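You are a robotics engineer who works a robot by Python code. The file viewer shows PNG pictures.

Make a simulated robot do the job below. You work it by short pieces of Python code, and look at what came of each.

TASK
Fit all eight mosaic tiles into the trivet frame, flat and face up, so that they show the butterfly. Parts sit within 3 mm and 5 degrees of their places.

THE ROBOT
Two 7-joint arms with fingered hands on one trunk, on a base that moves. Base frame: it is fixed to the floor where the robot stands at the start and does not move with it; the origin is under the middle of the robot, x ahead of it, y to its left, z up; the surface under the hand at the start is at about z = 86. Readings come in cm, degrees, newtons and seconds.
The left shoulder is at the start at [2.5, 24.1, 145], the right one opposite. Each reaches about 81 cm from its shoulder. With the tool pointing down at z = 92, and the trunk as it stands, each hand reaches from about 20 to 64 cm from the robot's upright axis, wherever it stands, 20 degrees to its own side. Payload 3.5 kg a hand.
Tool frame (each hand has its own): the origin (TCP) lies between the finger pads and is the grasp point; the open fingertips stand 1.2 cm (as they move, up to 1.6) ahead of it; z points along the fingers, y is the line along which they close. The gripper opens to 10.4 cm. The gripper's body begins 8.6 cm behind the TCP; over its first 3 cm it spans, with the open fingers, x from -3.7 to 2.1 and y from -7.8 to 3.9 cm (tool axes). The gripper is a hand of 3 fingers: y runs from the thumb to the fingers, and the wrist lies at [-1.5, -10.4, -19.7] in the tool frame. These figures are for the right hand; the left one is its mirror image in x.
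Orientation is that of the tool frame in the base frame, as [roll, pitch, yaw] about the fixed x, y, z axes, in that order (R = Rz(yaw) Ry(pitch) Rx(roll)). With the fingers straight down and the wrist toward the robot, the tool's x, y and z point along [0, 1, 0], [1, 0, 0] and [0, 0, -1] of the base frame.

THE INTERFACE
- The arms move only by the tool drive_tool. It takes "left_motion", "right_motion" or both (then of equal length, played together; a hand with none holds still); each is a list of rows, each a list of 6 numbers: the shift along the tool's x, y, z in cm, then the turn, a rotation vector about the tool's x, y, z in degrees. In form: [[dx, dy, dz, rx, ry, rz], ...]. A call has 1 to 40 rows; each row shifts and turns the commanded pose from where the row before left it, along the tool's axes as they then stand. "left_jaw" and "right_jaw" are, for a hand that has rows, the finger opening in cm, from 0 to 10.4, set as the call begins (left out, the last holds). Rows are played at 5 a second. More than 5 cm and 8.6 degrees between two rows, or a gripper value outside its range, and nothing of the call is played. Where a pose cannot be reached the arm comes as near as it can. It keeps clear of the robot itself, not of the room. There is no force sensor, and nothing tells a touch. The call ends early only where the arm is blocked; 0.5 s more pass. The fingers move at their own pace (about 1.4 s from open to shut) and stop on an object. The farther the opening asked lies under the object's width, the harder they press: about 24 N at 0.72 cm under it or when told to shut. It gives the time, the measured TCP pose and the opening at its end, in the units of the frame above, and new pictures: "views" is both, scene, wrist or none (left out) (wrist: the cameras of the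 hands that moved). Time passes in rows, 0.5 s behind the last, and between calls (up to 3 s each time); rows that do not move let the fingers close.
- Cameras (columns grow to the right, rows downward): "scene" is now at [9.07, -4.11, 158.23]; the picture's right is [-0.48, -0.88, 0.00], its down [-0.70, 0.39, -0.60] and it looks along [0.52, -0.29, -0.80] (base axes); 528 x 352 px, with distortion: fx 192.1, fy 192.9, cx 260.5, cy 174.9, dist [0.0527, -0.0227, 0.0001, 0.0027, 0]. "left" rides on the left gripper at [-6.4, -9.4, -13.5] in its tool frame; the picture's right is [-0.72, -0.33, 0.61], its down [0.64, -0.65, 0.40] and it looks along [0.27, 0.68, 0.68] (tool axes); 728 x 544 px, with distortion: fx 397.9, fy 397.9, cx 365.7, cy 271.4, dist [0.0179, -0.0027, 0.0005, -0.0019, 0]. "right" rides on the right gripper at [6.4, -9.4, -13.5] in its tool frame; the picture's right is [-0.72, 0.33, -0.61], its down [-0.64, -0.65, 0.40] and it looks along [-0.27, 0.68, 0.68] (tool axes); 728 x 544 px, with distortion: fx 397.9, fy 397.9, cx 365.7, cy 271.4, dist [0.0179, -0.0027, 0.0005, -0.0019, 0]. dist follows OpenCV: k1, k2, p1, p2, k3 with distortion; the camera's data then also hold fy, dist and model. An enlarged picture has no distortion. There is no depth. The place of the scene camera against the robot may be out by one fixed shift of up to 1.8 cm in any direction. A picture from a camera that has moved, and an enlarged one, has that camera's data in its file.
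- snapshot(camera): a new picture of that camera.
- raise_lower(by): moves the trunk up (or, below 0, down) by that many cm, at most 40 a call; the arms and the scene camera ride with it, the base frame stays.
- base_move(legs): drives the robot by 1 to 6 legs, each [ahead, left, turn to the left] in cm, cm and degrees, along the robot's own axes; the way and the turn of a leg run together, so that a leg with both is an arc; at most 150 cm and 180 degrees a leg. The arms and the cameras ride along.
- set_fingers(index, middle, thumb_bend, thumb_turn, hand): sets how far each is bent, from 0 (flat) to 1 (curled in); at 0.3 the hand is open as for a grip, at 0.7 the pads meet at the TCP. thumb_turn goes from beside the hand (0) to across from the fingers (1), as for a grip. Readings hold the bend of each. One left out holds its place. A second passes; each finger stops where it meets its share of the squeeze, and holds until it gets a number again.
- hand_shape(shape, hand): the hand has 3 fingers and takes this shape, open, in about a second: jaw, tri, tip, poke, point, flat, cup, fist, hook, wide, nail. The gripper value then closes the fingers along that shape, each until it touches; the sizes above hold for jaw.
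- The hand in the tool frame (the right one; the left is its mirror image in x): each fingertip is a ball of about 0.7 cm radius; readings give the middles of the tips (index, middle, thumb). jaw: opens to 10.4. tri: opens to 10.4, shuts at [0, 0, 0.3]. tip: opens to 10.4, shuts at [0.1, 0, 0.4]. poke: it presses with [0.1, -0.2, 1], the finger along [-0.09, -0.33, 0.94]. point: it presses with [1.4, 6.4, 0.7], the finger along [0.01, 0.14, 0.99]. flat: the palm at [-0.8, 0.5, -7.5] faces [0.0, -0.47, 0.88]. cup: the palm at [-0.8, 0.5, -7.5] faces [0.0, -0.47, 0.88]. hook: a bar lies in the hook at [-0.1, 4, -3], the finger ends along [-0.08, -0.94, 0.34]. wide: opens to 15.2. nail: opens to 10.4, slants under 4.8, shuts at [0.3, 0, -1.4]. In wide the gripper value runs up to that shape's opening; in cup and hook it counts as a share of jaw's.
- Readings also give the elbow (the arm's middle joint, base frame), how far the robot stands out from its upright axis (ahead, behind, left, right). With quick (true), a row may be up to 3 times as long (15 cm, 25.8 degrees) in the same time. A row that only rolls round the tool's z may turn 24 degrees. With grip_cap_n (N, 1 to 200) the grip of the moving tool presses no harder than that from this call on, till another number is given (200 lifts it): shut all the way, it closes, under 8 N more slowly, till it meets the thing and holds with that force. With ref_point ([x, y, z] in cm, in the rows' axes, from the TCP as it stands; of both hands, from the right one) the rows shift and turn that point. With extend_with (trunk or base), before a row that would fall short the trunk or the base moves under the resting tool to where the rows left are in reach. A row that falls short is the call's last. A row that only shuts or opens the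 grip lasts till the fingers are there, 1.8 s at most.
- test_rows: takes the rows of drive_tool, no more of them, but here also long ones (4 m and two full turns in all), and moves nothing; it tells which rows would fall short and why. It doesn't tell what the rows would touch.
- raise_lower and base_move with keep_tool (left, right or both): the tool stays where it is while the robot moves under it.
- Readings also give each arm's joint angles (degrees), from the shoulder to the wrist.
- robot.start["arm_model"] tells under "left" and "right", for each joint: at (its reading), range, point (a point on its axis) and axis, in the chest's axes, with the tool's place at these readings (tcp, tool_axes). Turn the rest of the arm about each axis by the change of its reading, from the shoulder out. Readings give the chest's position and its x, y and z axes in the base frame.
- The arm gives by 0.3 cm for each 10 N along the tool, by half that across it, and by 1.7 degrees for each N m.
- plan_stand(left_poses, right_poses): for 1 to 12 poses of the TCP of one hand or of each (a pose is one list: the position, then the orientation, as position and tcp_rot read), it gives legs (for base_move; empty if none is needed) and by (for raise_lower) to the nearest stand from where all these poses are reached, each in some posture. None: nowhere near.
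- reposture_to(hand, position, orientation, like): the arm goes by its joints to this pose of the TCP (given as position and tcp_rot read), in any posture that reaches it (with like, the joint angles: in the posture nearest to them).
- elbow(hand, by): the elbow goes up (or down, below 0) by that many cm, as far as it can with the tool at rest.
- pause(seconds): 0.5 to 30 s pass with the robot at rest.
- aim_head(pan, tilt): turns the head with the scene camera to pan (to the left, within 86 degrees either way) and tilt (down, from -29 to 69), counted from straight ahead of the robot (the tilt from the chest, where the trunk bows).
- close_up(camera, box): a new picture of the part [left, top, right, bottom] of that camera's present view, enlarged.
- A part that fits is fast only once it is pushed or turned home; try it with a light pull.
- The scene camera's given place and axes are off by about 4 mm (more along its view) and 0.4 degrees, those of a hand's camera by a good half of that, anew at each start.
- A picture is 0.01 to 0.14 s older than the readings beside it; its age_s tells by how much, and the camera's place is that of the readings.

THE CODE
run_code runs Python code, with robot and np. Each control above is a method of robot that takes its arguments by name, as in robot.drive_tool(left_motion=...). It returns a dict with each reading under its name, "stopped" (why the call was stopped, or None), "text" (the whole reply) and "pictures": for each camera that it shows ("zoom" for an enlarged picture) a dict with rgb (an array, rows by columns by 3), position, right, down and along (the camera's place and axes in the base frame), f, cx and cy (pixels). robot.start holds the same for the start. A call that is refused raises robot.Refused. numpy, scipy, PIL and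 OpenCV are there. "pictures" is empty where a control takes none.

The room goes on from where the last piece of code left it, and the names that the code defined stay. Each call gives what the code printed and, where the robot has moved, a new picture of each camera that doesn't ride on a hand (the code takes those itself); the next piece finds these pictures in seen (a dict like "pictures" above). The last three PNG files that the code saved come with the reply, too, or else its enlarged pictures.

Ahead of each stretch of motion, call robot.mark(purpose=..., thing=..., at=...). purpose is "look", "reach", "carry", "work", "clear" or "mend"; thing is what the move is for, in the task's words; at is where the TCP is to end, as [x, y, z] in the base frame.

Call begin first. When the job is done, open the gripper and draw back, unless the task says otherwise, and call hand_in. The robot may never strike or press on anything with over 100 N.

Request:
begin()

```text
The code runs in /workdir/runs/start0.
clock: 0.0
left_position: [47.31, 0.02, 127.02]
left_tcp_rot: [-180.0, -0.1, 90.1]
left_width: 10.35
left_shape: jaw
left_bend: [0.3, 0.3, 0.3, 0.97]
left_fingertips: [[-0.67, 5.82, 0.3], [1.03, 5.89, 0.35], [-0.09, -5.89, 0.22]]
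left_joint angles: [51.8, -4.6, -41.5, 101.7, 6.5, -115.1, 44.1]
left_elbow: [26.8, 19.74, 127.76]
right_position: [32.34, -36.42, 109.59]
right_tcp_rot: [180.0, -0.1, 90.2]
right_width: 10.36
right_shape: jaw
right_bend: [0.3, 0.3, 0.3, 0.97]
right_fingertips: [[0.64, 5.72, 0.32], [-1.14, 5.84, 0.38], [0.02, -5.9, 0.23]]
right_joint angles: [-29.0, 52.3, 12.2, 132.6, 34.0, -63.3, 29.4]
right_elbow: [-4.16, -48.2, 127.84]
trunk travel left (down, up): [-54.4, 21.0]
robot x, y, heading: [-0.06, 0.05, 0.1]
stands out: [54.9, 24.0, 30.0, 56.0]
chest position: [0.48, -0.0, 144.93]
chest axes: [[0.9999, 0.0, -0.0129], [0.0, 1.0, 0.0], [0.0129, 0.0, 0.9999]]
head pan, tilt: [-28.8, 53.3]
at 0 s; pictures: scene
```

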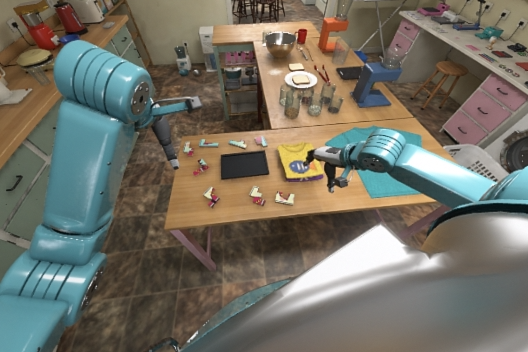

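```python
import json
print({k:v for k,v in robot.start.items() if k not in('pictures','text')})
p=robot.start['pictures']['scene']
print({k:v for k,v in p.items() if k!='rgb'})
r=robot.close_up(camera='scene',box=[170,120,310,220])
print({k:v for k,v in r['pictures']['zoom'].items() if k!='rgb'}, r['pictures']['zoom']['rgb'].shape)
print(r['text'])
```

```text
{'stopped': None, 'clock': 0.0, 'left_position': [47.31, 0.02, 127.02], 'left_tcp_rot': [-180.0, -0.1, 90.1], 'left_width': 10.35, 'left_shape': 'jaw', 'left_bend': [0.3, 0.3, 0.3, 0.97], 'left_fingertips': [[-0.67, 5.82, 0.3], [1.03, 5.89, 0.35], [-0.09, -5.89, 0.22]], 'left_joint angles': [51.8, -4.6, -41.5, 101.7, 6.5, -115.1, 44.1], 'left_elbow': [26.8, 19.74, 127.76], 'right_position': [32.34, -36.42, 109.59], 'right_tcp_rot': [180.0, -0.1, 90.2], 'right_width': 10.36, 'right_shape': 'jaw', 'right_bend': [0.3, 0.3, 0.3, 0.97], 'right_fingertips': [[0.64, 5.72, 0.32], [-1.14, 5.84, 0.38], [0.02, -5.9, 0.23]], 'right_joint angles': [-29.0, 52.3, 12.2, 132.6, 34.0, -63.3, 29.4], 'right_elbow': [-4.16, -48.2, 127.84], 'trunk travel left (down, up)': [-54.4, 21.0], 'robot x, y, heading': [-0.06, 0.05, 0.1], 'stands out': [54.9, 24.0, 30.0, 56.0], 'chest position': [0.48, -0.0, 144.93], 'chest axes': [[0.9999, 0.0, -0.0129], [0.0, 1.0, 0.0], [0.0129, 0.0, 0.9999]], 'head pan, tilt': [-28.8, 53.3], 'arm_model': {'left': {'at': [51.78, -4.63, -41.5, 101.67, 6.45, -115.15, 44.14], 'range': [[-66.0, 170.0], [-23.0, 147.0], [-147.0, 147.0], [2.0, 144.0], [-164.0, 164.0], [-115.0, 115.0], [-172.0, 172.0]], 'point': [[2.0, 17.35, 0.0], [2.0, 24.05, 0.0], [9.08, 23.32, -5.58], [26.83, 19.72, -16.81], [31.54, 13.49, -11.66], [36.35, 1.55, 2.23], [39.72, 1.56, -2.12]], 'axis': [[0.0, -1.0, 0.0], [0.6187, 0.0, 0.7856], [-0.783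, 0.0808, 0.6167], [-0.4575, -0.7465, -0.4831], [-0.2542, 0.6305, -0.7334], [-0.5504, -0.7178, -0.4263], [-0.6118, -0.0006, 0.791]], 'slides': [False, False, False, False, False, False, False], 'tcp': [47.04, 0.06, -17.36], 'tool_axes': [[-0.0006, 1.0, 0.0003], [0.9999, 0.0006, 0.0126], [0.0126, 0.0003, -0.9999]]}, 'right': {'at': [-29.01, 52.32, 12.22, 132.57, 34.04, -63.29, 29.45], 'range': [[-66.0, 170.0], [-23.0, 147.0], [-147.0, 147.0], [2.0, 144.0], [-164.0, 164.0], [-115.0, 115.0], [-172.0, 172.0]], 'point': [[2.0, -17.35, 0.0], [2.0, -24.05, 0.0], [-0.68, -31.21, -4.84], [-4.25, -48.29, -17.06], [4.87, -46.3, -17.76], [21.71, -37.97, -15.48], [25.08, -37.97, -19.83]], 'axis': [[0.0, -1.0, 0.0], [-0.8746, 0.0, 0.4849], [-0.2964, -0.7914, -0.5346], [0.19, -0.5974, 0.7791], [0.8898, 0.4401, 0.1205], [0.3897, -0.8703, 0.3013], [0.612, 0.0003, -0.7908]], 'slides': [False, False, False, False, False, False, False], 'tcp': [32.41, -36.45, -35.07], 'tool_axes': [[-0.001, 1.0, -0.0004], [0.9999, 0.001, 0.0128], [0.0128, -0.0004, -0.9999]]}}}
{'position': array([  9.07,  -4.11, 158.23]), 'right': array([-0.482 , -0.8762,  0.    ]), 'down': array([-0.7028,  0.3866, -0.5971]), 'along': array([ 0.5232, -0.2878, -0.8021]), 'f': 192.1, 'cx': 260.5, 'cy': 174.9, 'fy': 192.9, 'dist': array([ 0.0527, -0.0227,  0.0001,  0.0027,  0.    ]), 'model': 'radial', 'age_s': 0.026}
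{'position': array([  9.07,  -4.11, 158.23]), 'right': array([-0.482 , -0.8762,  0.    ]), 'down': array([-0.7028,  0.3866, -0.5971]), 'along': array([ 0.5232, -0.2878, -0.8021]), 'f': 685.9, 'cx': 336.4, 'cy': 194.3, 'age_s': 0.026} (354, 528, 3)
3.57 times; it has an f, cx and cy of its own
at 0 s; pictures: 002_zoom.png
```

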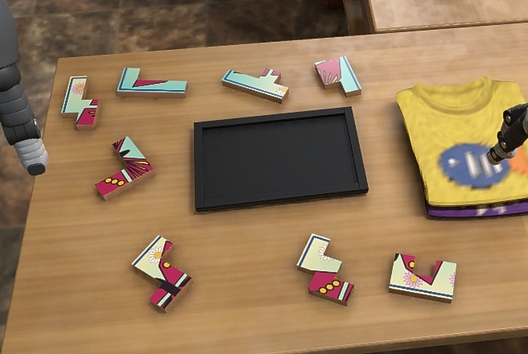

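```python
import cv2
from PIL import Image
def proj(p,P):
    P=np.asarray(P,float); d=P-p['position']
    x=d@p['right']; y=d@p['down']; z=d@p['along']
    u=x/z; v=y/z
    if p.get('dist') is not None:
        k1,k2,p1,p2,k3=p['dist']; r2=u*u+v*v
        s=1+k1*r2+k2*r2*r2+k3*r2**3
        u,v=u*s+2*p1*u*v+p2*(r2+2*u*u), v*s+p1*(r2+2*v*v)+2*p2*u*v
    return np.stack([p['cx']+p['f']*u,p['cy']+p.get('fy',p['f'])*v],-1)
def ray(p,uv):
    uv=np.asarray(uv,float).reshape(-1,2)
    if p.get('dist') is not None:
        K=np.array([[p['f'],0,p['cx']],[0,p.get('fy',p['f']),p['cy']],[0,0,1]])
        n=cv2.undistortPoints(uv.reshape(-1,1,2),K,np.array(p['dist'],float)).reshape(-1,2)
    else:
        n=(uv-[p['cx'],p['cy']])/p['f']
    return n[:,:1]*p['right']+n[:,1:]*p['down']+p['along']
def back(p,uv,z):
    d=ray(p,uv); t=(z-p['position'][2])/d[:,2]
    return p['position']+t[:,None]*d
def ortho(p,x0,x1,y0,y1,z,s=20):
    # picture up = +x, picture right = -y
    xs=x1-(np.arange(int((x1-x0)*s))+.5)/s; ys=y1-(np.arange(int((y1-y0)*s))+.5)/s
    X,Y=np.meshgrid(xs,ys,indexing='ij')
    uv=proj(p,np.stack([X,Y,np.full_like(X,z)],-1)).astype(np.float32)
    return cv2.remap(p['rgb'],uv[...,0],uv[...,1],cv2.INTER_CUBIC)
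def save(n,a): Image.fromarray(a).save(n)
Z=r['pictures']['zoom']
print(back(Z,[[195,122],[352,107],[368,190],[195,210],[57,58],[5,345],[528,25],[528,320]],86))
zs=[]
for box in ([180,128,238,182],[222,128,280,172],[195,175,265,208],[240,175,300,208],[215,142,275,182]):
    q=robot.close_up(camera='scene',box=box); zs.append(q['pictures']['zoom']); print(q['text'],zs[-1]['rgb'].shape)
```

```text
[[ 77.14563361 -18.56462047  86.        ]
 [ 68.9237681  -39.6164728   86.        ]
 [ 54.79520941 -34.01966696  86.        ]
 [ 62.76907443 -12.81549248  86.        ]
 [ 99.87456068  -4.9243739   86.        ]
 [ 55.63502187  12.9540454   86.        ]
 [ 71.07430118 -73.39045401  86.        ]
 [ 29.65360912 -40.69616865  86.        ]]
6.60 times; it has an f, cx and cy of its own (354, 528, 3)
8.10 times; it has an f, cx and cy of its own (354, 528, 3)
7.56 times; it has an f, cx and cy of its own (354, 528, 3)
8.83 times; it has an f, cx and cy of its own (354, 528, 3)
8.81 times; it has an f, cx and cy of its own (354, 528, 3)
at 0 s; pictures: 005_zoom.png, 006_zoom.png, 007_zoom.png
```

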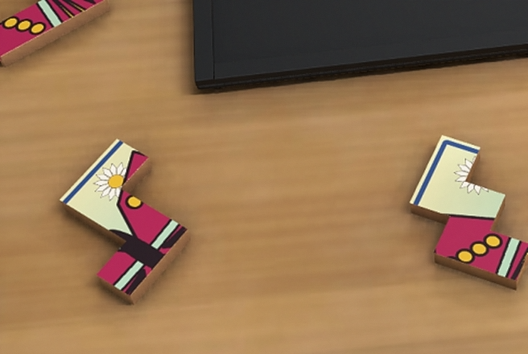

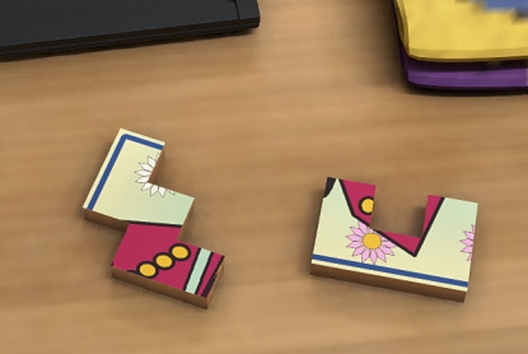

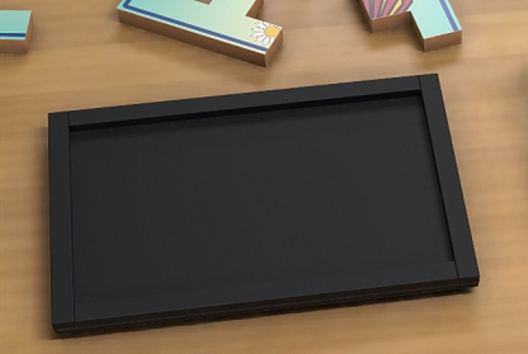

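```python
def mosaic(cam,boxes,x0,x1,y0,y1,z,s=20,pics=None):
    if pics is None: pics=[robot.close_up(camera=cam,box=b)['pictures']['zoom'] for b in boxes]
    xs=x1-(np.arange(int((x1-x0)*s))+.5)/s; ys=y1-(np.arange(int((y1-y0)*s))+.5)/s
    X,Y=np.meshgrid(xs,ys,indexing='ij'); P=np.stack([X,Y,np.full_like(X,z)],-1)
    out=np.zeros(X.shape+(3,)); W=np.zeros(X.shape)
    for p in pics:
        uv=proj(p,P).astype(np.float32); h,w=p['rgb'].shape[:2]
        wt=np.clip(np.minimum(np.minimum(uv[...,0],w-1-uv[...,0]),np.minimum(uv[...,1],h-1-uv[...,1])),0,30)
        out+=cv2.remap(p['rgb'],uv[...,0],uv[...,1],cv2.INTER_CUBIC)*wt[...,None]; W+=wt
    return (out/np.maximum(W,1e-6)[...,None]).astype(np.uint8),pics
boxes=[[x,y,x+88,y+58] for x in(165,230) for y in(120,160)]
im,S0=mosaic('scene',boxes,32,98,-48,8,87,s=20)
save('top.png',im); print(im.shape)
```

```text
(1320, 1120, 3)
at 0 s; pictures: top.png
```

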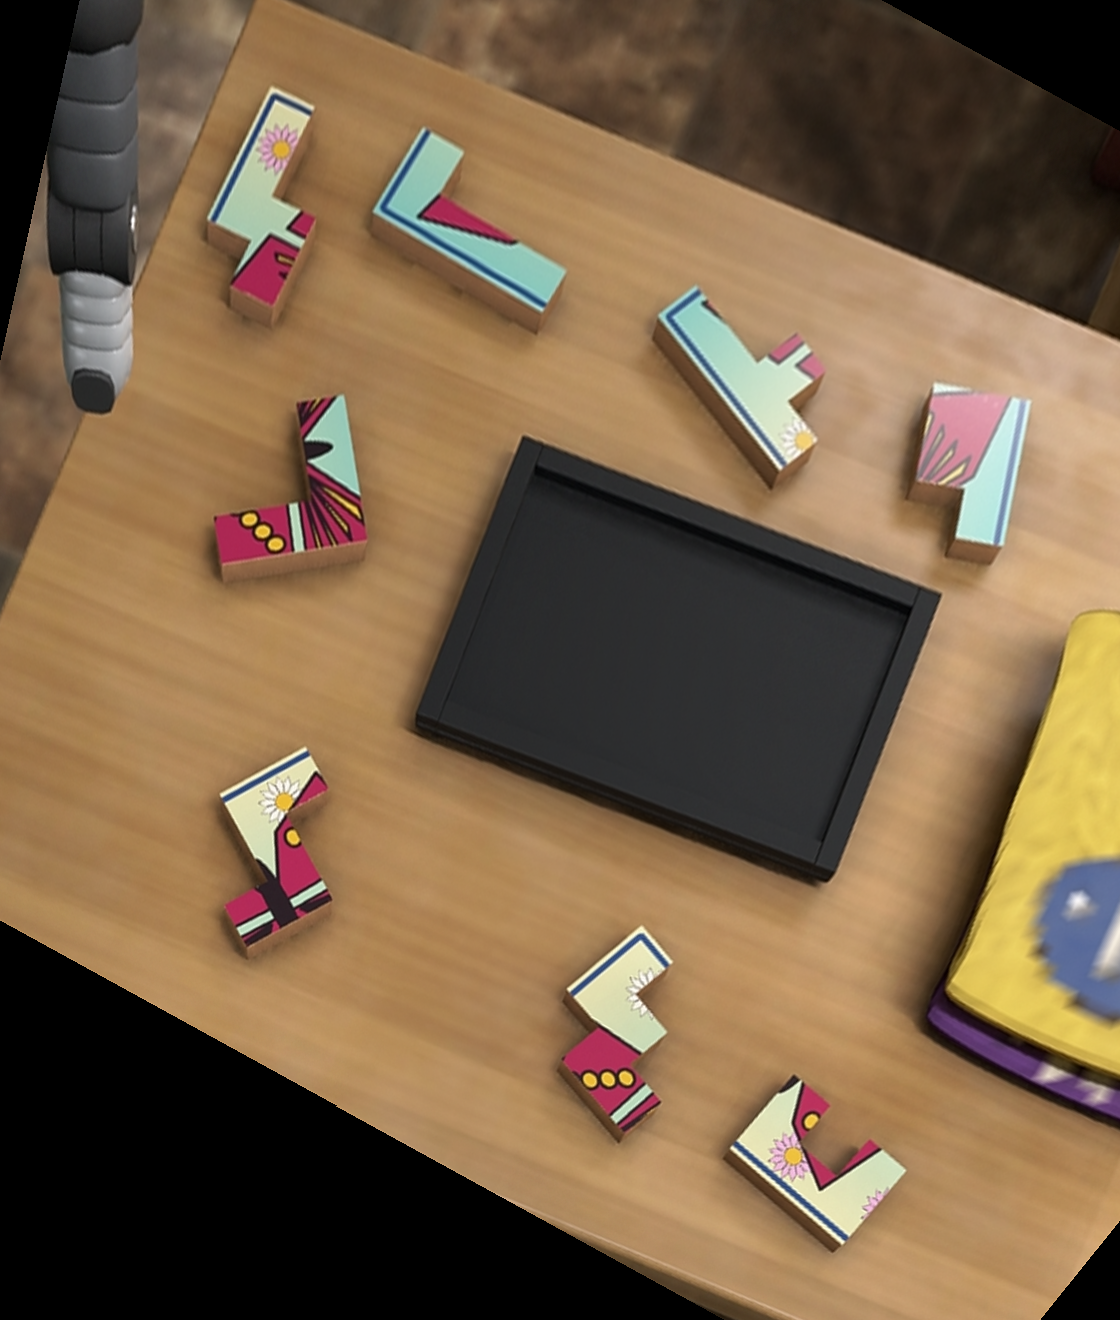

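```python
px={'N':[(273,87),(314,106),(274,196),(315,216),(272,306),(231,285),(252,242),(208,220)],
'L':[(425,128),(463,150),(437,194),(566,270),(542,313),(373,210)],
'Y':[(697,286),(757,361),(798,333),(825,372),(787,401),(817,440),(778,471),(657,315)],
'P':[(934,383),(1030,399),(1003,548),(954,540),(963,489),(912,482)],
'V':[(297,402),(344,394),(366,540),(222,563),(215,515),(311,501)],
'Z':[(305,747),(327,788),(285,812),(331,898),(246,947),(224,904),(266,881),(221,795)],
'W':[(642,926),(672,962),(636,995),(667,1032),(631,1064),(661,1102),(626,1135),(562,1058),(598,1027),(566,991)],
'U':[(795,1076),(830,1106),(801,1144),(838,1176),(869,1139),(906,1169),(841,1243),(729,1149)]}
from matplotlib.path import Path
```

```text
Traceback (most recent call last):
  File "code4", line 9, in <module>
    from matplotlib.path import Path
ModuleNotFoundError: No module named 'matplotlib'
at 0 s; pictures: none, as the robot has not moved
```

```python
def simfit(A,B,scale=True):
    A=np.asarray(A,float);B=np.asarray(B,float)
    a=(A[:,0]+1j*A[:,1]);b=(B[:,0]+1j*B[:,1]);am=a.mean();bm=b.mean()
    m=np.sum(np.conj(a-am)*(b-bm))/np.sum(abs(a-am)**2)
    if not scale: m/=abs(m)
    return m,bm-m*am,np.abs(m*(a-am)+bm-b)
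T0={}
for k,v in px.items():
    v=np.array(v,float); e=np.roll(v,-1,0)-v; c=e[:,0]+1j*e[:,1]
    ang=np.angle(np.sum(c**4/abs(c)**3))/4
    w=((v[:,0]-v[0,0])+1j*(v[:,1]-v[0,1]))*np.exp(-1j*ang)/49
    g=np.round(np.c_[w.real,w.imag]).astype(int); g-=g.min(0)
    m,t,res=simfit(g,v)
    cells=[(i,j) for i in range(5) for j in range(5) if cv2.pointPolygonTest(g.astype(np.float32),(i+.5,j+.5),False)>0]
    T0[k]=dict(g=g,m=m,t=t,cells=cells); print(k,abs(m)/20,np.degrees(np.angle(m)),res.max(),cells)
# textures
CS=60
def tex(k):
    d=T0[k]; n=d['g'].max(0)
    u,v=np.meshgrid((np.arange(n[0]*CS)+.5)/CS,(np.arange(n[1]*CS)+.5)/CS)
    q=d['m']*(u+1j*v)+d['t']
    a=cv2.remap(im,q.real.astype(np.float32),q.imag.astype(np.float32),cv2.INTER_CUBIC)
    M=np.zeros((n[1],n[0]),bool)
    for i,j in d['cells']: M[j,i]=1
    return a,M
TX={k:tex(k) for k in T0}
sols=[]
def rec(B,left,pl):
    if not left: sols.append(pl); return
    idx=np.argwhere(B.T==0)[0]; c,r_=idx
    for k in left:
        for q in range(4):
            M=np.rot90(TX[k][1],q); f=np.argwhere(M.T)[0]; c0,r0=c-f[0],r_-f[1]
            if c0<0 or r0<0 or r0+M.shape[0]>5 or c0+M.shape[1]>8: continue
            if (B[r0:r0+M.shape[0],c0:c0+M.shape[1]]&M).any(): continue
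            B2=B.copy(); B2[r0:r0+M.shape[0],c0:c0+M.shape[1]]|=M
            rec(B2,[x for x in left if x!=k],pl+[(k,q,r0,c0)])
rec(np.zeros((5,8),bool),list(T0),[])
print(len(sols))
def render(pl):
    o=np.zeros((5*CS,8*CS,3),np.uint8)
    for k,q,r0,c0 in pl:
        a=np.rot90(TX[k][0],q);M=np.kron(np.rot90(TX[k][1],q),np.ones((CS,CS)))>0
        o[r0*CS:r0*CS+M.shape[0],c0*CS:c0*CS+M.shape[1]][M]=a[M]
    return o
def score(o):
    o=o.astype(float);s=0
    for i in range(1,8): s+=np.abs(o[:,i*CS-5]-o[:,i*CS+4]).sum()
    for i in range(1,5): s+=np.abs(o[i*CS-5]-o[i*CS+4]).sum()
    return s
sols.sort(key=lambda p:score(render(p)))
for s in sols[:6]: print(score(render(s)),s)
save('sol.png',np.hstack([np.pad(render(s),((10,10),(10,10),(0,0))) for s in sols[:2]]))
```

```text
N 2.451349572006251 25.73852253727298 2.3898390006214227 [(0, 0), (0, 1), (0, 2), (1, 2), (1, 3)]
L 2.4614068252871792 30.98558824712341 2.830239195942633 [(0, 0), (0, 1), (1, 1), (2, 1), (3, 1)]
Y 2.4574585561989384 -37.68595213430666 2.152890569494512 [(0, 0), (0, 1), (0, 2), (0, 3), (1, 2)]
P 2.5088733153549225 10.419744268317816 2.3730254950168748 [(0, 0), (0, 1), (1, 0), (1, 1), (1, 2)]
V 2.449961116153329 -8.889040250623287 1.5618621146907206 [(0, 2), (1, 2), (2, 0), (2, 1), (2, 2)]
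Z 2.4410890243905476 -28.940616823791608 2.3089499778037395 [(0, 2), (1, 0), (1, 1), (1, 2), (2, 0)]
W 2.456636683430966 -40.6985915661475 1.5600646701812872 [(0, 1), (0, 2), (1, 0), (1, 1), (2, 0)]
U 2.438548728474508 40.480036091870275 1.907594766706098 [(0, 0), (0, 1), (1, 1), (2, 0), (2, 1)]
4
349487.0 [('N', 0, np.int64(0), np.int64(0)), ('L', 0, np.int64(3), np.int64(0)), ('U', 2, np.int64(0), np.int64(1)), ('V', 3, np.int64(1), np.int64(2)), ('Z', 0, np.int64(0), np.int64(3)), ('P', 3, np.int64(3), np.int64(4)), ('W', 0, np.int64(0), np.int64(5)), ('Y', 2, np.int64(1), np.int64(6))]
349487.0 [('Y', 0, np.int64(0), np.int64(0)), ('W', 2, np.int64(2), np.int64(0)), ('P', 1, np.int64(0), np.int64(1)), ('Z', 2, np.int64(2), np.int64(2)), ('V', 1, np.int64(1), np.int64(3)), ('L', 2, np.int64(0), np.int64(4)), ('U', 0, np.int64(3), np.int64(4)), ('N', 2, np.int64(1), np.int64(6))]
440526.0 [('N', 0, np.int64(0), np.int64(0)), ('L', 0, np.int64(3), np.int64(0)), ('U', 2, np.int64(0), np.int64(1)), ('V', 3, np.int64(1), np.int64(2)), ('Z', 2, np.int64(0), np.int64(3)), ('P', 3, np.int64(3), np.int64(4)), ('W', 0, np.int64(0), np.int64(5)), ('Y', 2, np.int64(1), np.int64(6))]
440526.0 [('Y', 0, np.int64(0), np.int64(0)), ('W', 2, np.int64(2), np.int64(0)), ('P', 1, np.int64(0), np.int64(1)), ('Z', 0, np.int64(2), np.int64(2)), ('V', 1, np.int64(1), np.int64(3)), ('L', 2, np.int64(0), np.int64(4)), ('U', 0, np.int64(3), np.int64(4)), ('N', 2, np.int64(1), np.int64(6))]
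at 0 s; pictures: sol.png
```

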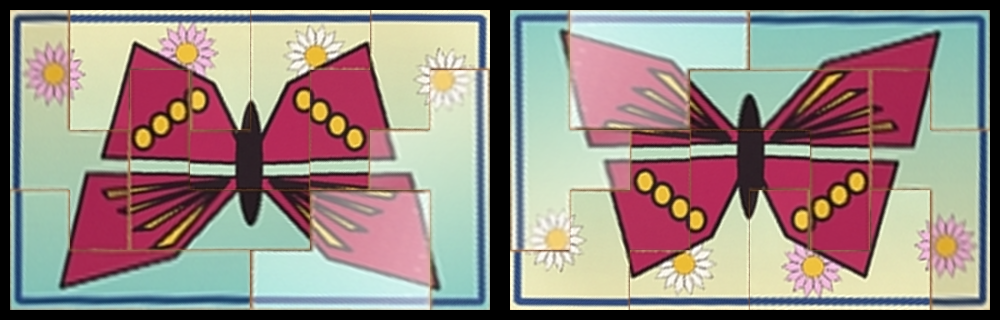

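```python
SOL=sols[1] if sols[1][0][0]=='Y' else sols[0]
L0=robot.snapshot(camera='left')['pictures']['left'];R0=robot.snapshot(camera='right')['pictures']['right']
save('l.png',L0['rgb']);save('r.png',R0['rgb'])
def gam(a,g=0.5): return (255*(a/255.)**g).astype(np.uint8)
def up(a,k=2): return cv2.resize(a,None,fx=k,fy=k,interpolation=cv2.INTER_CUBIC)
save('f.png',up(gam(zs[-1]['rgb'],.45),2))
```

```text
at 0 s; pictures: l.png, r.png, f.png
```

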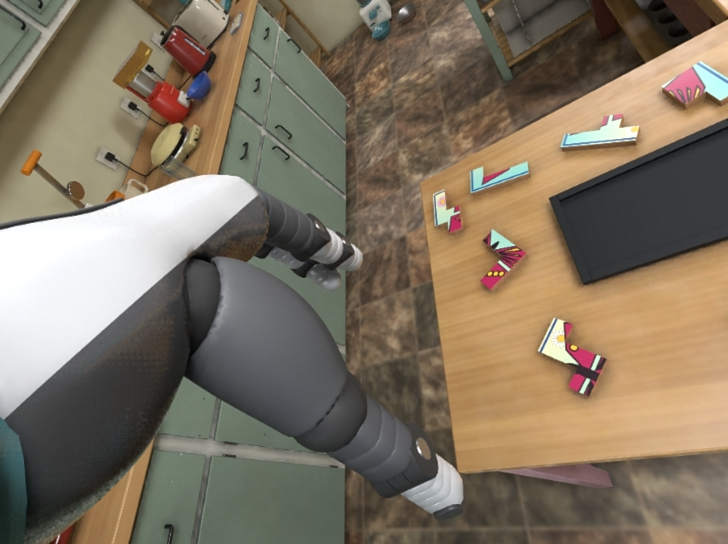

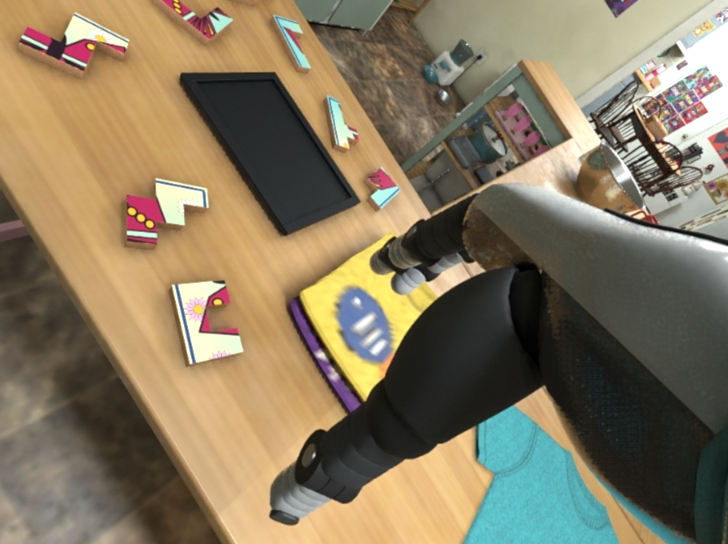

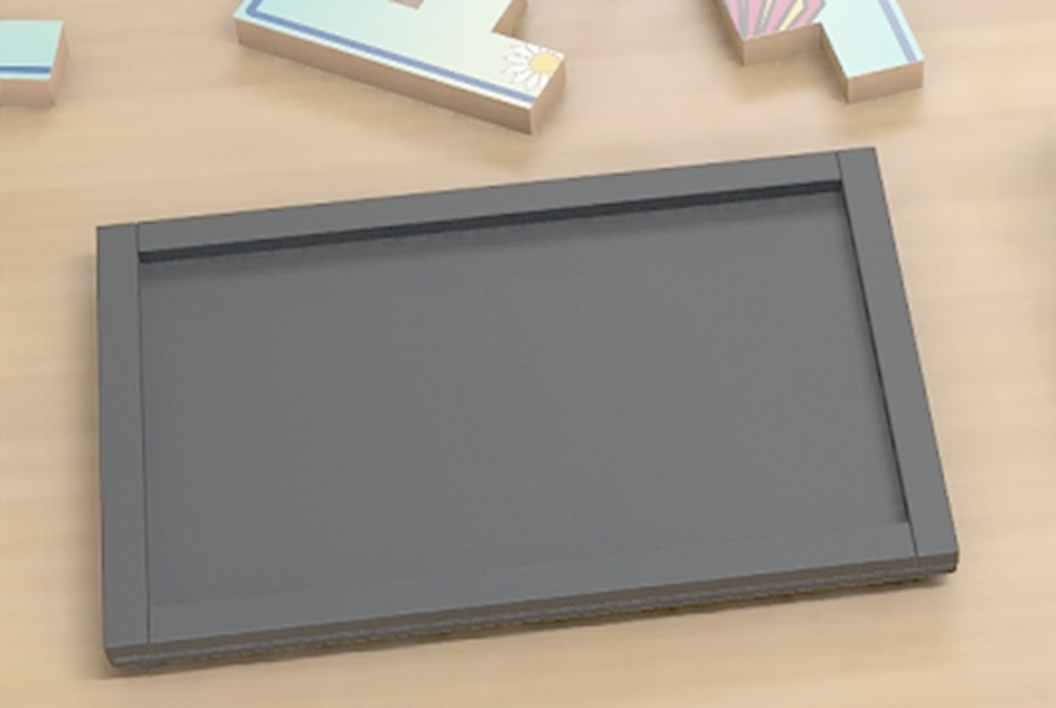

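```python
def zoom(cam,box): return robot.close_up(camera=cam,box=[int(round(b)) for b in box])['pictures']['zoom']
RU=zoom('right',[140,270,280,375]);RF1=zoom('right',[245,155,375,245]);RF2=zoom('right',[170,50,300,140])
save('a.png',RU['rgb']);save('b.png',gam(RF1['rgb']));save('c.png',gam(RF2['rgb']))
print(RU['rgb'].shape,RU['f'],RF1['f'])
```

```text
(543, 728, 3) 2062.3 2234.0
at 0 s; pictures: a.png, b.png, c.png
```

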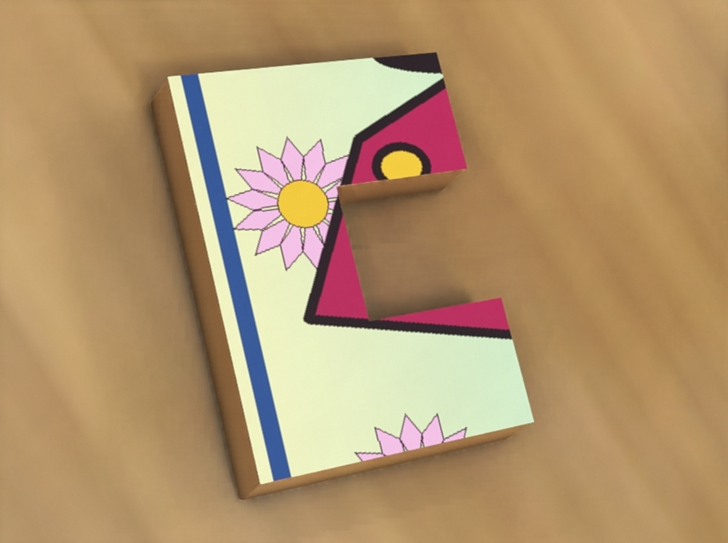

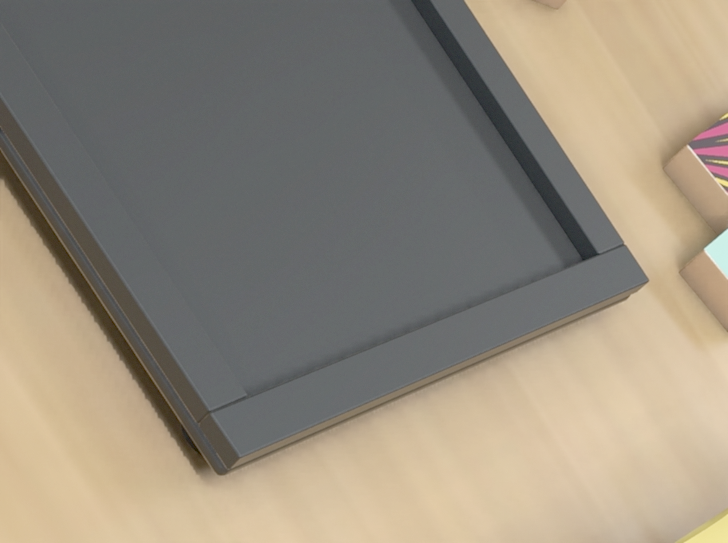

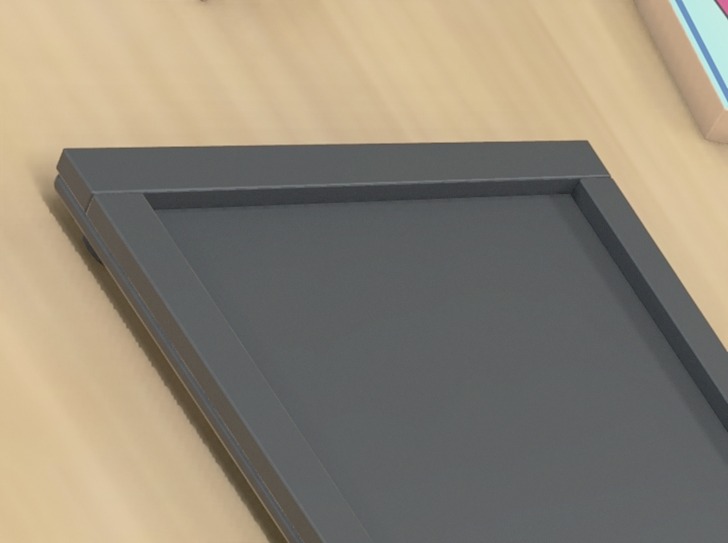

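```python
LF=zoom('left',[535,180,675,290]);LZ=zoom('left',[510,305,640,405]);RZ=zoom('right',[10,0,140,95])
save('a.png',gam(LF['rgb']));save('b.png',LZ['rgb']);save('c.png',RZ['rgb'])
def tri(obs):
    A=np.zeros((3,3));b=np.zeros(3);R=[]
    for p,uv in obs:
        d=ray(p,uv)[0];d/=np.linalg.norm(d);M=np.eye(3)-np.outer(d,d);A+=M;b+=M@p['position'];R.append((M,p['position']))
    X=np.linalg.solve(A,b)
    return X,[round(float(np.linalg.norm(M@(X-o))),3) for M,o in R]
SF=zs[-1]
for o in ([(RF1,(239,458)),(SF,(479,274.5))],[(RF1,(648,281)),(SF,(437.3,73.8))],[(RF2,(65,149)),(SF,(51.8,323.3))],[(RF2,(586,141)),(SF,(48.3,112.8))]): print(tri(o))
```

```text
(array([ 53.08080517, -32.95375498,  89.36668362]), [0.169, 0.169])
(array([ 66.30494498, -38.0365668 ,  89.41313284]), [0.128, 0.128])
(array([ 61.53114531, -12.80331206,  88.52407592]), [0.296, 0.296])
(array([ 74.88552398, -18.00224819,  88.66521811]), [0.22, 0.22])
at 0 s; pictures: a.png, b.png, c.png
```

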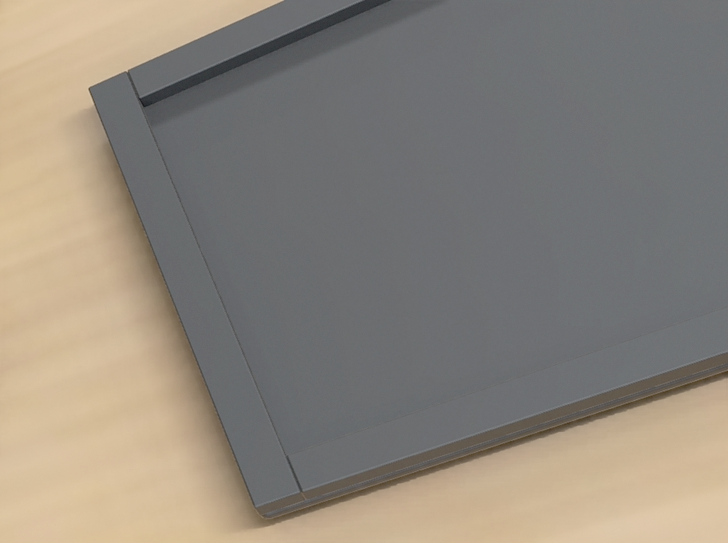

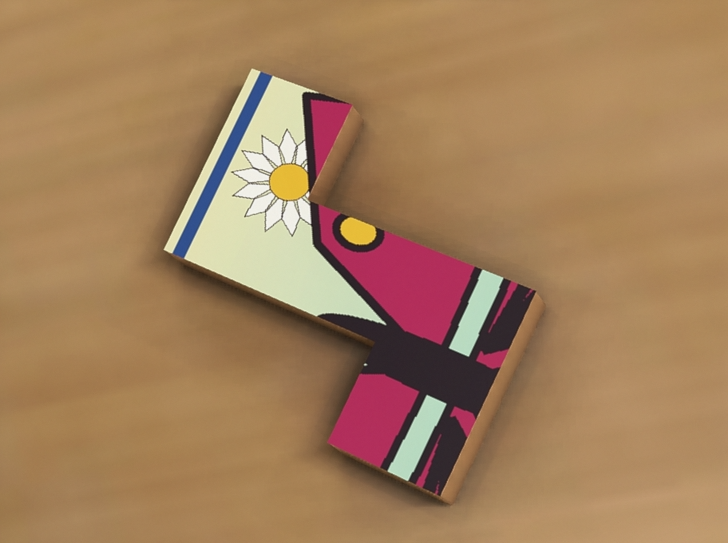

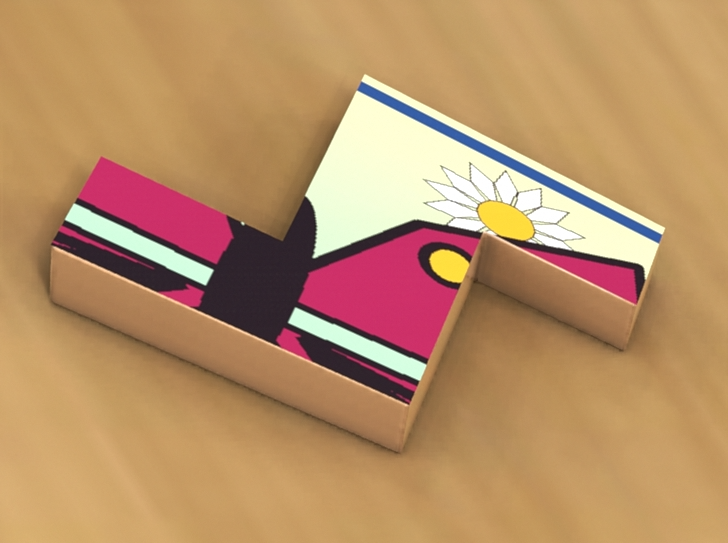

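```python
zl=[(252,68),(352,105),(310,202),(536,292),(441,496),(328,444),(373,345),(164,250)]
zr=[(665,229),(637,304),(484,232),(410,404),(51,246),(101,157),(282,239),(364,74)]
X=[]
for a,b in zip(zl,zr):
    x,e=tri([(LZ,a),(RZ,b)]);X.append(x);print(x.round(2),e)
X=np.array(X);print(np.linalg.norm(np.roll(X,-1,0)-X,axis=1))
for a,b in (((257,507),(65,149)),((90,88),(586,141)),((289,456),(144,193)),((140,97),(580,179)),((143,106),(572,193))): print(tri([(LF,a),(RF2,b)]))
def vh(p,top,bot,z):
    A=back(p,top,z)[0]
    hs=np.linspace(0,3,301); uv=proj(p,A-hs[:,None]*[0,0,1]); e=np.linalg.norm(uv-bot,axis=1); return hs[e.argmin()],e.min()
zt=X[:,2].mean()
print(vh(RZ,(410,404),(402,452),zt),vh(RZ,(637,304),(624,350),zt),vh(RZ,(51,246),(52,302),zt))
print(vh(RF2,(580,179),(572,193),88),vh(RF1,(598,253),(584,260),88))
for z in(87,87.5,88):
  for p,pts in((RZ,zr),(LZ,zl),(RU,[(168,77),(436,52),(466,169),(338,187),(370,320),(501,298),(534,422),(260,484)])):
    X=back(p,pts,z);print(z,np.linalg.norm(np.roll(X,-1,0)-X,axis=1).round(2),X.mean(0).round(2))
```

```text
[62.34 -6.15 86.2 ] [0.25, 0.25]
[60.15 -7.32 86.25] [0.263, 0.263]
[58.85 -5.12 86.24] [0.272, 0.272]
[54.44 -7.52 86.24] [0.266, 0.266]
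[52.04 -3.12 86.18] [0.238, 0.238]
[54.2  -1.93 86.18] [0.256, 0.256]
[55.43 -4.11 86.2 ] [0.282, 0.282]
[59.9  -1.73 86.23] [0.247, 0.247]
[2.48017307 2.55315988 5.02279837 5.00480758 2.46314585 2.51261038
 5.06430806 5.0470904 ]
(array([ 63.61585004, -11.83356838,  86.7753904 ]), [0.274, 0.274])
(array([ 77.72663508, -17.28096268,  86.78497267]), [0.268, 0.268])
(array([ 64.24016533, -13.34175278,  86.80779446]), [0.298, 0.298])
(array([ 76.26960073, -17.97840902,  86.80298728]), [0.265, 0.265])
(array([ 76.34505338, -17.96312318,  86.25711386]), [0.282, 0.282])
(np.float64(1.17), np.float64(1.252930768008175)) (np.float64(1.19), np.float64(0.40708125580185467)) (np.float64(1.2), np.float64(3.633540470215656))
(np.float64(0.47000000000000003), np.float64(0.692544206714966)) (np.float64(0.48), np.float64(4.306051286417426))
87 [2.37 2.5  4.94 4.92 2.43 2.48 4.98 4.95] [56.68 -5.29 87.  ]
87 [2.43 2.52 4.95 4.9  2.42 2.45 5.01 4.96] [56.68 -4.49 87.  ]
87 [4.93 2.43 2.46 2.55 2.49 2.42 4.95 7.43] [ 41.25 -32.83  87.  ]
87.5 [2.33 2.46 4.87 4.85 2.39 2.44 4.91 4.88] [56.21 -5.64 87.5 ]
87.5 [2.41 2.5  4.9  4.86 2.4  2.43 4.96 4.91] [56.51 -4.5  87.5 ]
87.5 [4.86 2.4  2.42 2.52 2.45 2.39 4.89 7.33] [ 41.  -32.8  87.5]
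88 [2.3  2.43 4.8  4.78 2.36 2.41 4.84 4.81] [55.75 -5.98 88.  ]
88 [2.38 2.48 4.86 4.81 2.37 2.4  4.92 4.87] [56.33 -4.52 88.  ]
88 [4.8  2.36 2.39 2.48 2.42 2.35 4.82 7.23] [ 40.75 -32.76  88.  ]
at 0 s; pictures: none, as the robot has not moved
```

```python
A=zoom('right',[355,210,475,300]);B=zoom('right',[245,425,385,530]);C=zoom('scene',[140,118,220,172])
save('a.png',gam(A['rgb'],.7));save('b.png',gam(B['rgb'],.7));save('c.png',gam(C['rgb'],.7))
```

```text
at 0 s; pictures: a.png, b.png, c.png
```

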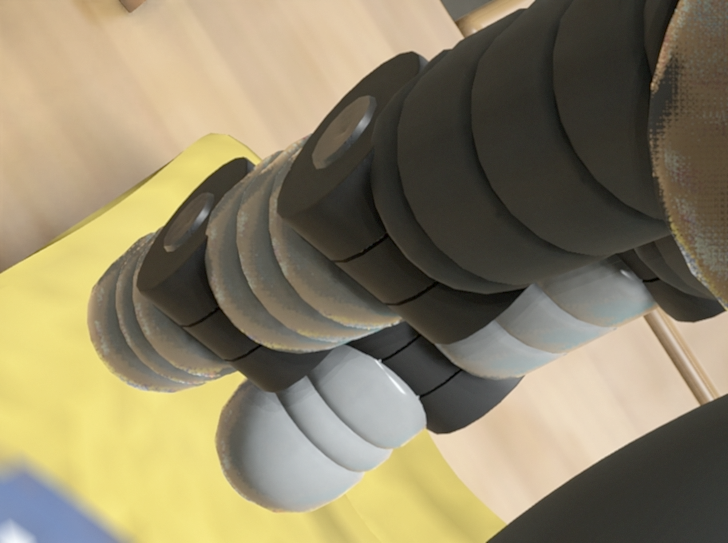

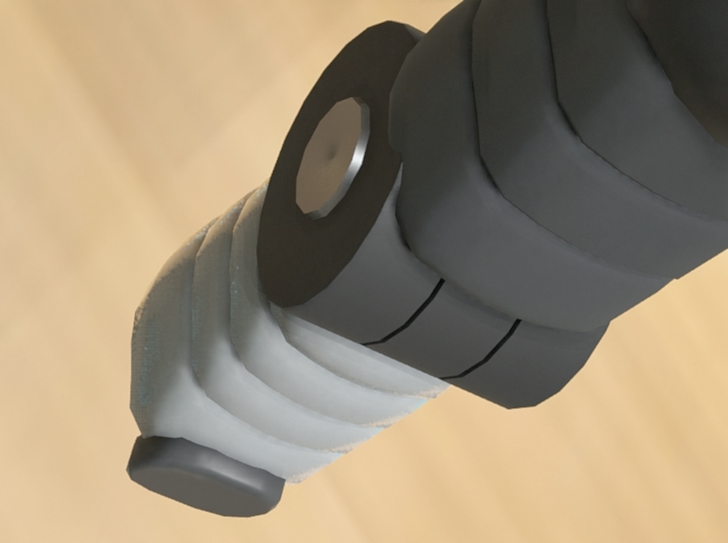

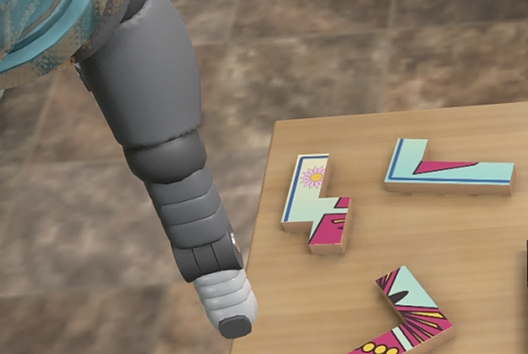

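```python
from scipy.spatial.transform import Rotation as Rot
from scipy.optimize import least_squares
AM=robot.start['arm_model']
def rod(a,t):
    a=np.asarray(a,float);a=a/np.linalg.norm(a);K=np.array([[0,-a[2],a[1]],[a[2],0,-a[0]],[-a[1],a[0],0]])
    return np.eye(3)+np.sin(t)*K+(1-np.cos(t))*K@K
def fk(h,q,jac=False):
    m=AM[h];R=np.eye(3);t=np.zeros(3);pts=[];ax=[]
    for i in range(7):
        p=np.array(m['point'][i]);a=np.array(m['axis'][i])
        pts.append(R@p+t);ax.append(R@a)
        Ri=rod(a,np.radians(q[i]-m['at'][i]))
        t=R@(p-Ri@p)+t;R=R@Ri
    P=R@np.array(m['tcp'])+t;Rt=R@np.array(m['tool_axes']).T
    if jac:
        ax=np.array(ax);pts=np.array(pts)
        return P,Rt,np.vstack([np.cross(ax,P-pts).T,ax.T]),pts
    return P,Rt
def RY(yaw): return Rot.from_euler('xyz',[180,0,yaw],degrees=True).as_matrix()
def ik(h,P,R,q0,marg=3,it=60):
    lo,hi=np.array(AM[h]['range']).T;lo=lo+marg;hi=hi-marg;q=np.clip(np.array(q0,float),lo,hi)
    for _ in range(it):
        p,r,J,pts=fk(h,q,True)
        e=np.r_[P-p,20*Rot.from_matrix(R@r.T).as_rotvec()];J=J.copy();J[3:]*=20
        if np.linalg.norm(e)<.02: break
        free=np.ones(7,bool)
        for _2 in range(3):
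            Jf=J*free;dq=Jf.T@np.linalg.solve(Jf@Jf.T+1.0*np.eye(6),e)
            bad=((q<=lo)&(dq<0))|((q>=hi)&(dq>0))
            if not bad.any():break
            free&=~bad
        dq=np.degrees(dq);dq*=min(1,20/max(abs(dq).max(),1e-9));q=np.clip(q+dq,lo,hi)
    return q,np.linalg.norm(e),pts
st=robot.start
for h in('left','right'):
    P,R=fk(h,st[h+'_joint angles']);C=np.array(st['chest axes']).T
    print(C@P+st['chest position'],Rot.from_matrix(C@R).as_euler('xyz',degrees=True))
import time;t0=time.time()
for h,s in(('right',-1),('left',1)):
  for dz in(-58,-45,-35):
    for (x,y) in((35,0),(45,0),(55,0),(62,0),(45,15),(45,-15),(58,15),(58,-15)):
        P=np.array([x,y*s,dz],float);q0=st['right_joint angles'] if h=='right' else [-29,52,-12,132,-34,-63,-29]
        if h=='left': continue
        q,e,_=ik(h,P,RY(110),q0,it=150);rng=[]
        if e>.1: print(h,P,'no');continue
        for sg in(-1,1):
            qq=q.copy();yw=110
            while abs(yw-110)<250:
                q2,e,_=ik(h,P,RY(yw+10*sg),qq)
                if e>.1:break
                qq=q2;yw+=10*sg
            rng.append(yw-90)
        print(h,P,rng)
print(time.time()-t0)
```

```text
[4.73019342e+01 5.67994724e-02 1.26986573e+02] [ 1.79970428e+02 -5.47936518e-03  8.99538726e+01]
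[ 32.43407546 -36.43643836 109.44972142] [1.79984775e+02 6.28224421e-02 9.01140127e+01]
right [ 35.   0. -58.] [-60, 120]
right [ 45.   0. -58.] [-30, 70]
right [ 55.   0. -58.] no
right [ 62.   0. -58.] no
right [ 45. -15. -58.] [-80, 80]
right [ 45.  15. -58.] no
right [ 58. -15. -58.] no
right [ 58.  15. -58.] no
right [ 35.   0. -45.] [-60, 230]
right [ 45.   0. -45.] [-70, 120]
right [ 55.   0. -45.] [-30, 60]
right [ 62.   0. -45.] no
right [ 45. -15. -45.] [-130, 140]
right [ 45.  15. -45.] [10, 80]
right [ 58. -15. -45.] [-60, 60]
right [ 58.  15. -45.] no
right [ 35.   0. -35.] [-40, 250]
right [ 45.   0. -35.] [-50, 140]
right [ 55.   0. -35.] [-50, 90]
right [ 62.   0. -35.] [-20, 40]
right [ 45. -15. -35.] [-70, 210]
right [ 45.  15. -35.] [-10, 100]
right [ 58. -15. -35.] [-80, 80]
right [ 58.  15. -35.] no
3.2064931392669678
at 0 s; pictures: none, as the robot has not moved
```

```python
S=robot.start['pictures']['scene']
print('corners',back(S,[[166,229],[186,136],[445,199],[300,215]],85.7).round(1))
print(back(L0,[[462,473],[727,454],[420,183]],85.7).round(1))
print('leg foot',back(S,[[213,269]],0).round(1))
for z in(20,30,45,60,80): print(z,back(S,[[281,279],[240,298],[200,325],[178,350]],z).round(1).tolist())
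A=zoom('scene',[130,210,340,352]);save('a.png',up(gam(A['rgb'],.6),2))
for h,poses in(('right',[[85,-22,88,180,0,70],[42,-32,88,180,0,70]]),):
    print(robot.plan_stand(right_poses=poses)['text'])
print(robot.plan_stand(left_poses=[[87,-5,88,180,0,70],[57,-5,88,180,0,70],[65,-25,88,180,0,-40]],right_poses=[[75,-41,88,180,0,70],[42,-32,88,180,0,70]])['text'])
```

```text
corners [[ 51.3  14.3  85.7]
 [ 99.4  -7.   85.7]
 [  8.4 -91.5  85.7]
 [ 31.  -34.4  85.7]]
[[ 52.5  16.2  85.7]
 [ 41.5  -9.5  85.7]
 [101.8  -3.8  85.7]]
leg foot [[53.  12.3  0. ]]
20 [[21.3, -25.5, 20.0], [24.7, 1.5, 20.0], [24.3, 26.4, 20.0], [20.0, 39.8, 20.0]]
30 [[20.4, -24.0, 30.0], [23.6, 1.1, 30.0], [23.2, 24.2, 30.0], [19.2, 36.6, 30.0]]
45 [[19.1, -21.7, 45.0], [21.9, 0.5, 45.0], [21.5, 20.9, 45.0], [18.0, 31.8, 45.0]]
60 [[17.7, -19.3, 60.0], [20.2, -0.1, 60.0], [19.9, 17.6, 60.0], [16.8, 27.1, 60.0]]
80 [[16.0, -16.2, 80.0], [17.9, -0.9, 80.0], [17.7, 13.2, 80.0], [15.3, 20.7, 80.0]]
legs: [[15.0, 15.0, 0.0]]
by: -50.0
legs: [[30.0, -7.5, 0.0], [0.0, 0.0, -15.0]]
by: -10.0
at 0 s; pictures: scene, a.png
```

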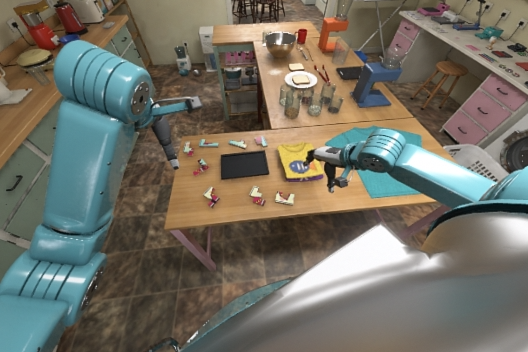

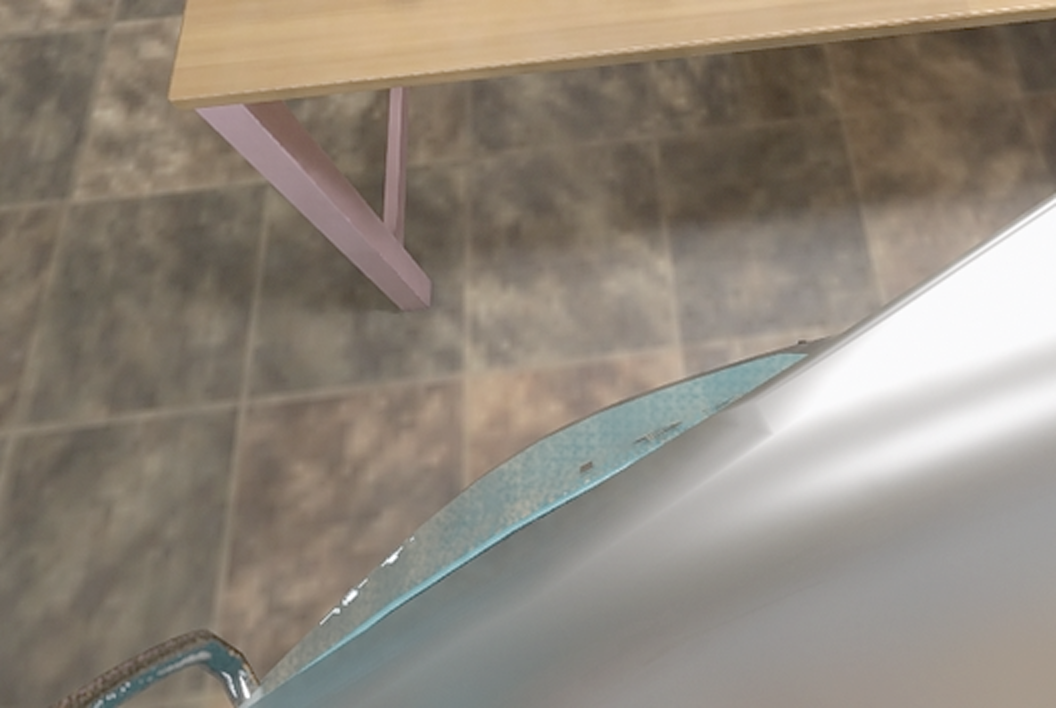

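```python
def Rof(rpy): return Rot.from_euler('xyz',rpy,degrees=True).as_matrix()
def row(P0,R0,P1,R1): return list(R0.T@(np.asarray(P1,float)-P0))+list(np.degrees(Rot.from_matrix(R0.T@R1).as_rotvec()))
P0=np.array(st['right_position']);R0_=Rof(st['right_tcp_rot'])
for x in(55,60,65,68,71,74,77,80,83,86,90,95):
    t=robot.test_rows(right_motion=[row(P0,R0_,[x,-24,88],RY(90))])
    print(x,t['text'])
print(t.keys())
```

```text
55 every row is in reach
right fingertips at the last pose, as now bent (base frame): [[60.9, -23.6, 87.6], [61.0, -25.3, 87.5], [49.2, -24.1, 87.7]]
60 right hand would fall short: row 1 (row 1: the arm is stretched; short by 2.0 cm and 0.0 degrees; the last pose is in reach with the trunk moved by -10.0 cm; with extend_with the robot looks for a place from which the rows are in reach)
right fingertips at the last pose, as now bent (base frame): [[65.9, -23.6, 87.6], [66.0, -25.3, 87.5], [54.2, -24.1, 87.7]]
65 right hand would fall short: row 1 (row 1: the arm is stretched; short by 6.3 cm and 0.0 degrees; the last pose is in reach with the trunk moved by -20.0 cm; with extend_with the robot looks for a place from which the rows are in reach)
right fingertips at the last pose, as now bent (base frame): [[70.9, -23.6, 87.6], [71.0, -25.3, 87.5], [59.2, -24.1, 87.7]]
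68 right hand would fall short: row 1 (row 1: the arm is stretched; short by 8.8 cm and 0.0 degrees; the last pose is in reach with the trunk moved by -25.0 cm; with extend_with the robot looks for a place from which the rows are in reach)
right fingertips at the last pose, as now bent (base frame): [[73.9, -23.6, 87.6], [74.0, -25.3, 87.5], [62.2, -24.2, 87.7]]
71 right hand would fall short: row 1 (row 1: the arm is stretched; short by 11.4 cm and 0.0 degrees; the last pose is in reach with the trunk moved by -30.0 cm; with extend_with the robot looks for a place from which the rows are in reach)
right fingertips at the last pose, as now bent (base frame): [[76.9, -23.6, 87.6], [77.0, -25.3, 87.5], [65.2, -24.2, 87.7]]
74 right hand would fall short: row 1 (row 1: the arm is stretched; short by 14.1 cm and 0.0 degrees; the last pose is in reach with the trunk moved by -35.0 cm; with extend_with the robot looks for a place from which the rows are in reach)
right fingertips at the last pose, as now bent (base frame): [[79.9, -23.6, 87.6], [80.0, -25.3, 87.5], [68.2, -24.2, 87.7]]
77 right hand would fall short: row 1 (row 1: the arm is stretched; short by 16.8 cm and 0.0 degrees; the last pose is in reach with the trunk moved by -45.0 cm; with extend_with the robot looks for a place from which the rows are in reach)
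right fingertips at the last pose, as now bent (base frame): [[82.9, -23.6, 87.6], [83.0, -25.3, 87.5], [71.2, -24.2, 87.7]]
80 right hand would fall short: row 1 (row 1: the arm is stretched; short by 19.5 cm and 0.0 degrees; the last pose is in reach with the trunk moved by -40.0 cm; with extend_with the robot looks for a place from which the rows are in reach)
right fingertips at the last pose, as now bent (base frame): [[85.9, -23.6, 87.6], [86.0, -25.3, 87.5], [74.2, -24.2, 87.7]]
83 right hand would fall short: row 1 (row 1: the arm is stretched; short by 22.2 cm and 0.0 degrees; the last pose is in reach with the trunk moved by -50.0 cm; with extend_with the robot looks for a place from which the rows are in reach)
right fingertips at the last pose, as now bent (base frame): [[88.9, -23.6, 87.6], [89.0, -25.3, 87.5], [77.2, -24.2, 87.7]]
86 right hand would fall short: row 1 (row 1: the arm is stretched; short by 25.1 cm and 0.0 degrees; no clear posture reaches the last pose from here; it does with the base 20.0 cm ahead and 0.0 to the left and the trunk moved by -30.0; with extend_with the robot looks for a place from which the rows are in reach)
right fingertips at the last pose, as now bent (base frame): [[91.9, -23.6, 87.6], [92.0, -25.3, 87.5], [80.2, -24.2, 87.7]]
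90 right hand would fall short: row 1 (row 1: the arm is stretched; short by 28.6 cm and 0.0 degrees; no clear posture reaches the last pose from here; it does with the base 20.0 cm ahead and 0.0 to the left and the trunk moved by -30.0; with extend_with the robot looks for a place from which the rows are in reach)
right fingertips at the last pose, as now bent (base frame): [[95.9, -23.6, 87.6], [96.0, -25.3, 87.5], [84.2, -24.2, 87.7]]
95 right hand would fall short: row 1 (row 1: the arm is stretched; short by 33.2 cm and 0.0 degrees; no clear posture reaches the last pose from here; it does with the base 30.0 cm ahead and 0.0 to the left and the trunk moved by -30.0; with extend_with the robot looks for a place from which the rows are in reach)
right fingertips at the last pose, as now bent (base frame): [[100.9, -23.7, 87.6], [101.0, -25.4, 87.5], [89.2, -24.2, 87.7]]
dict_keys(['stopped', 'text', 'right hand would fall short', 'right fingertips at the last pose, as now bent (base frame)', 'pictures'])
at 0 s; pictures: scene
```

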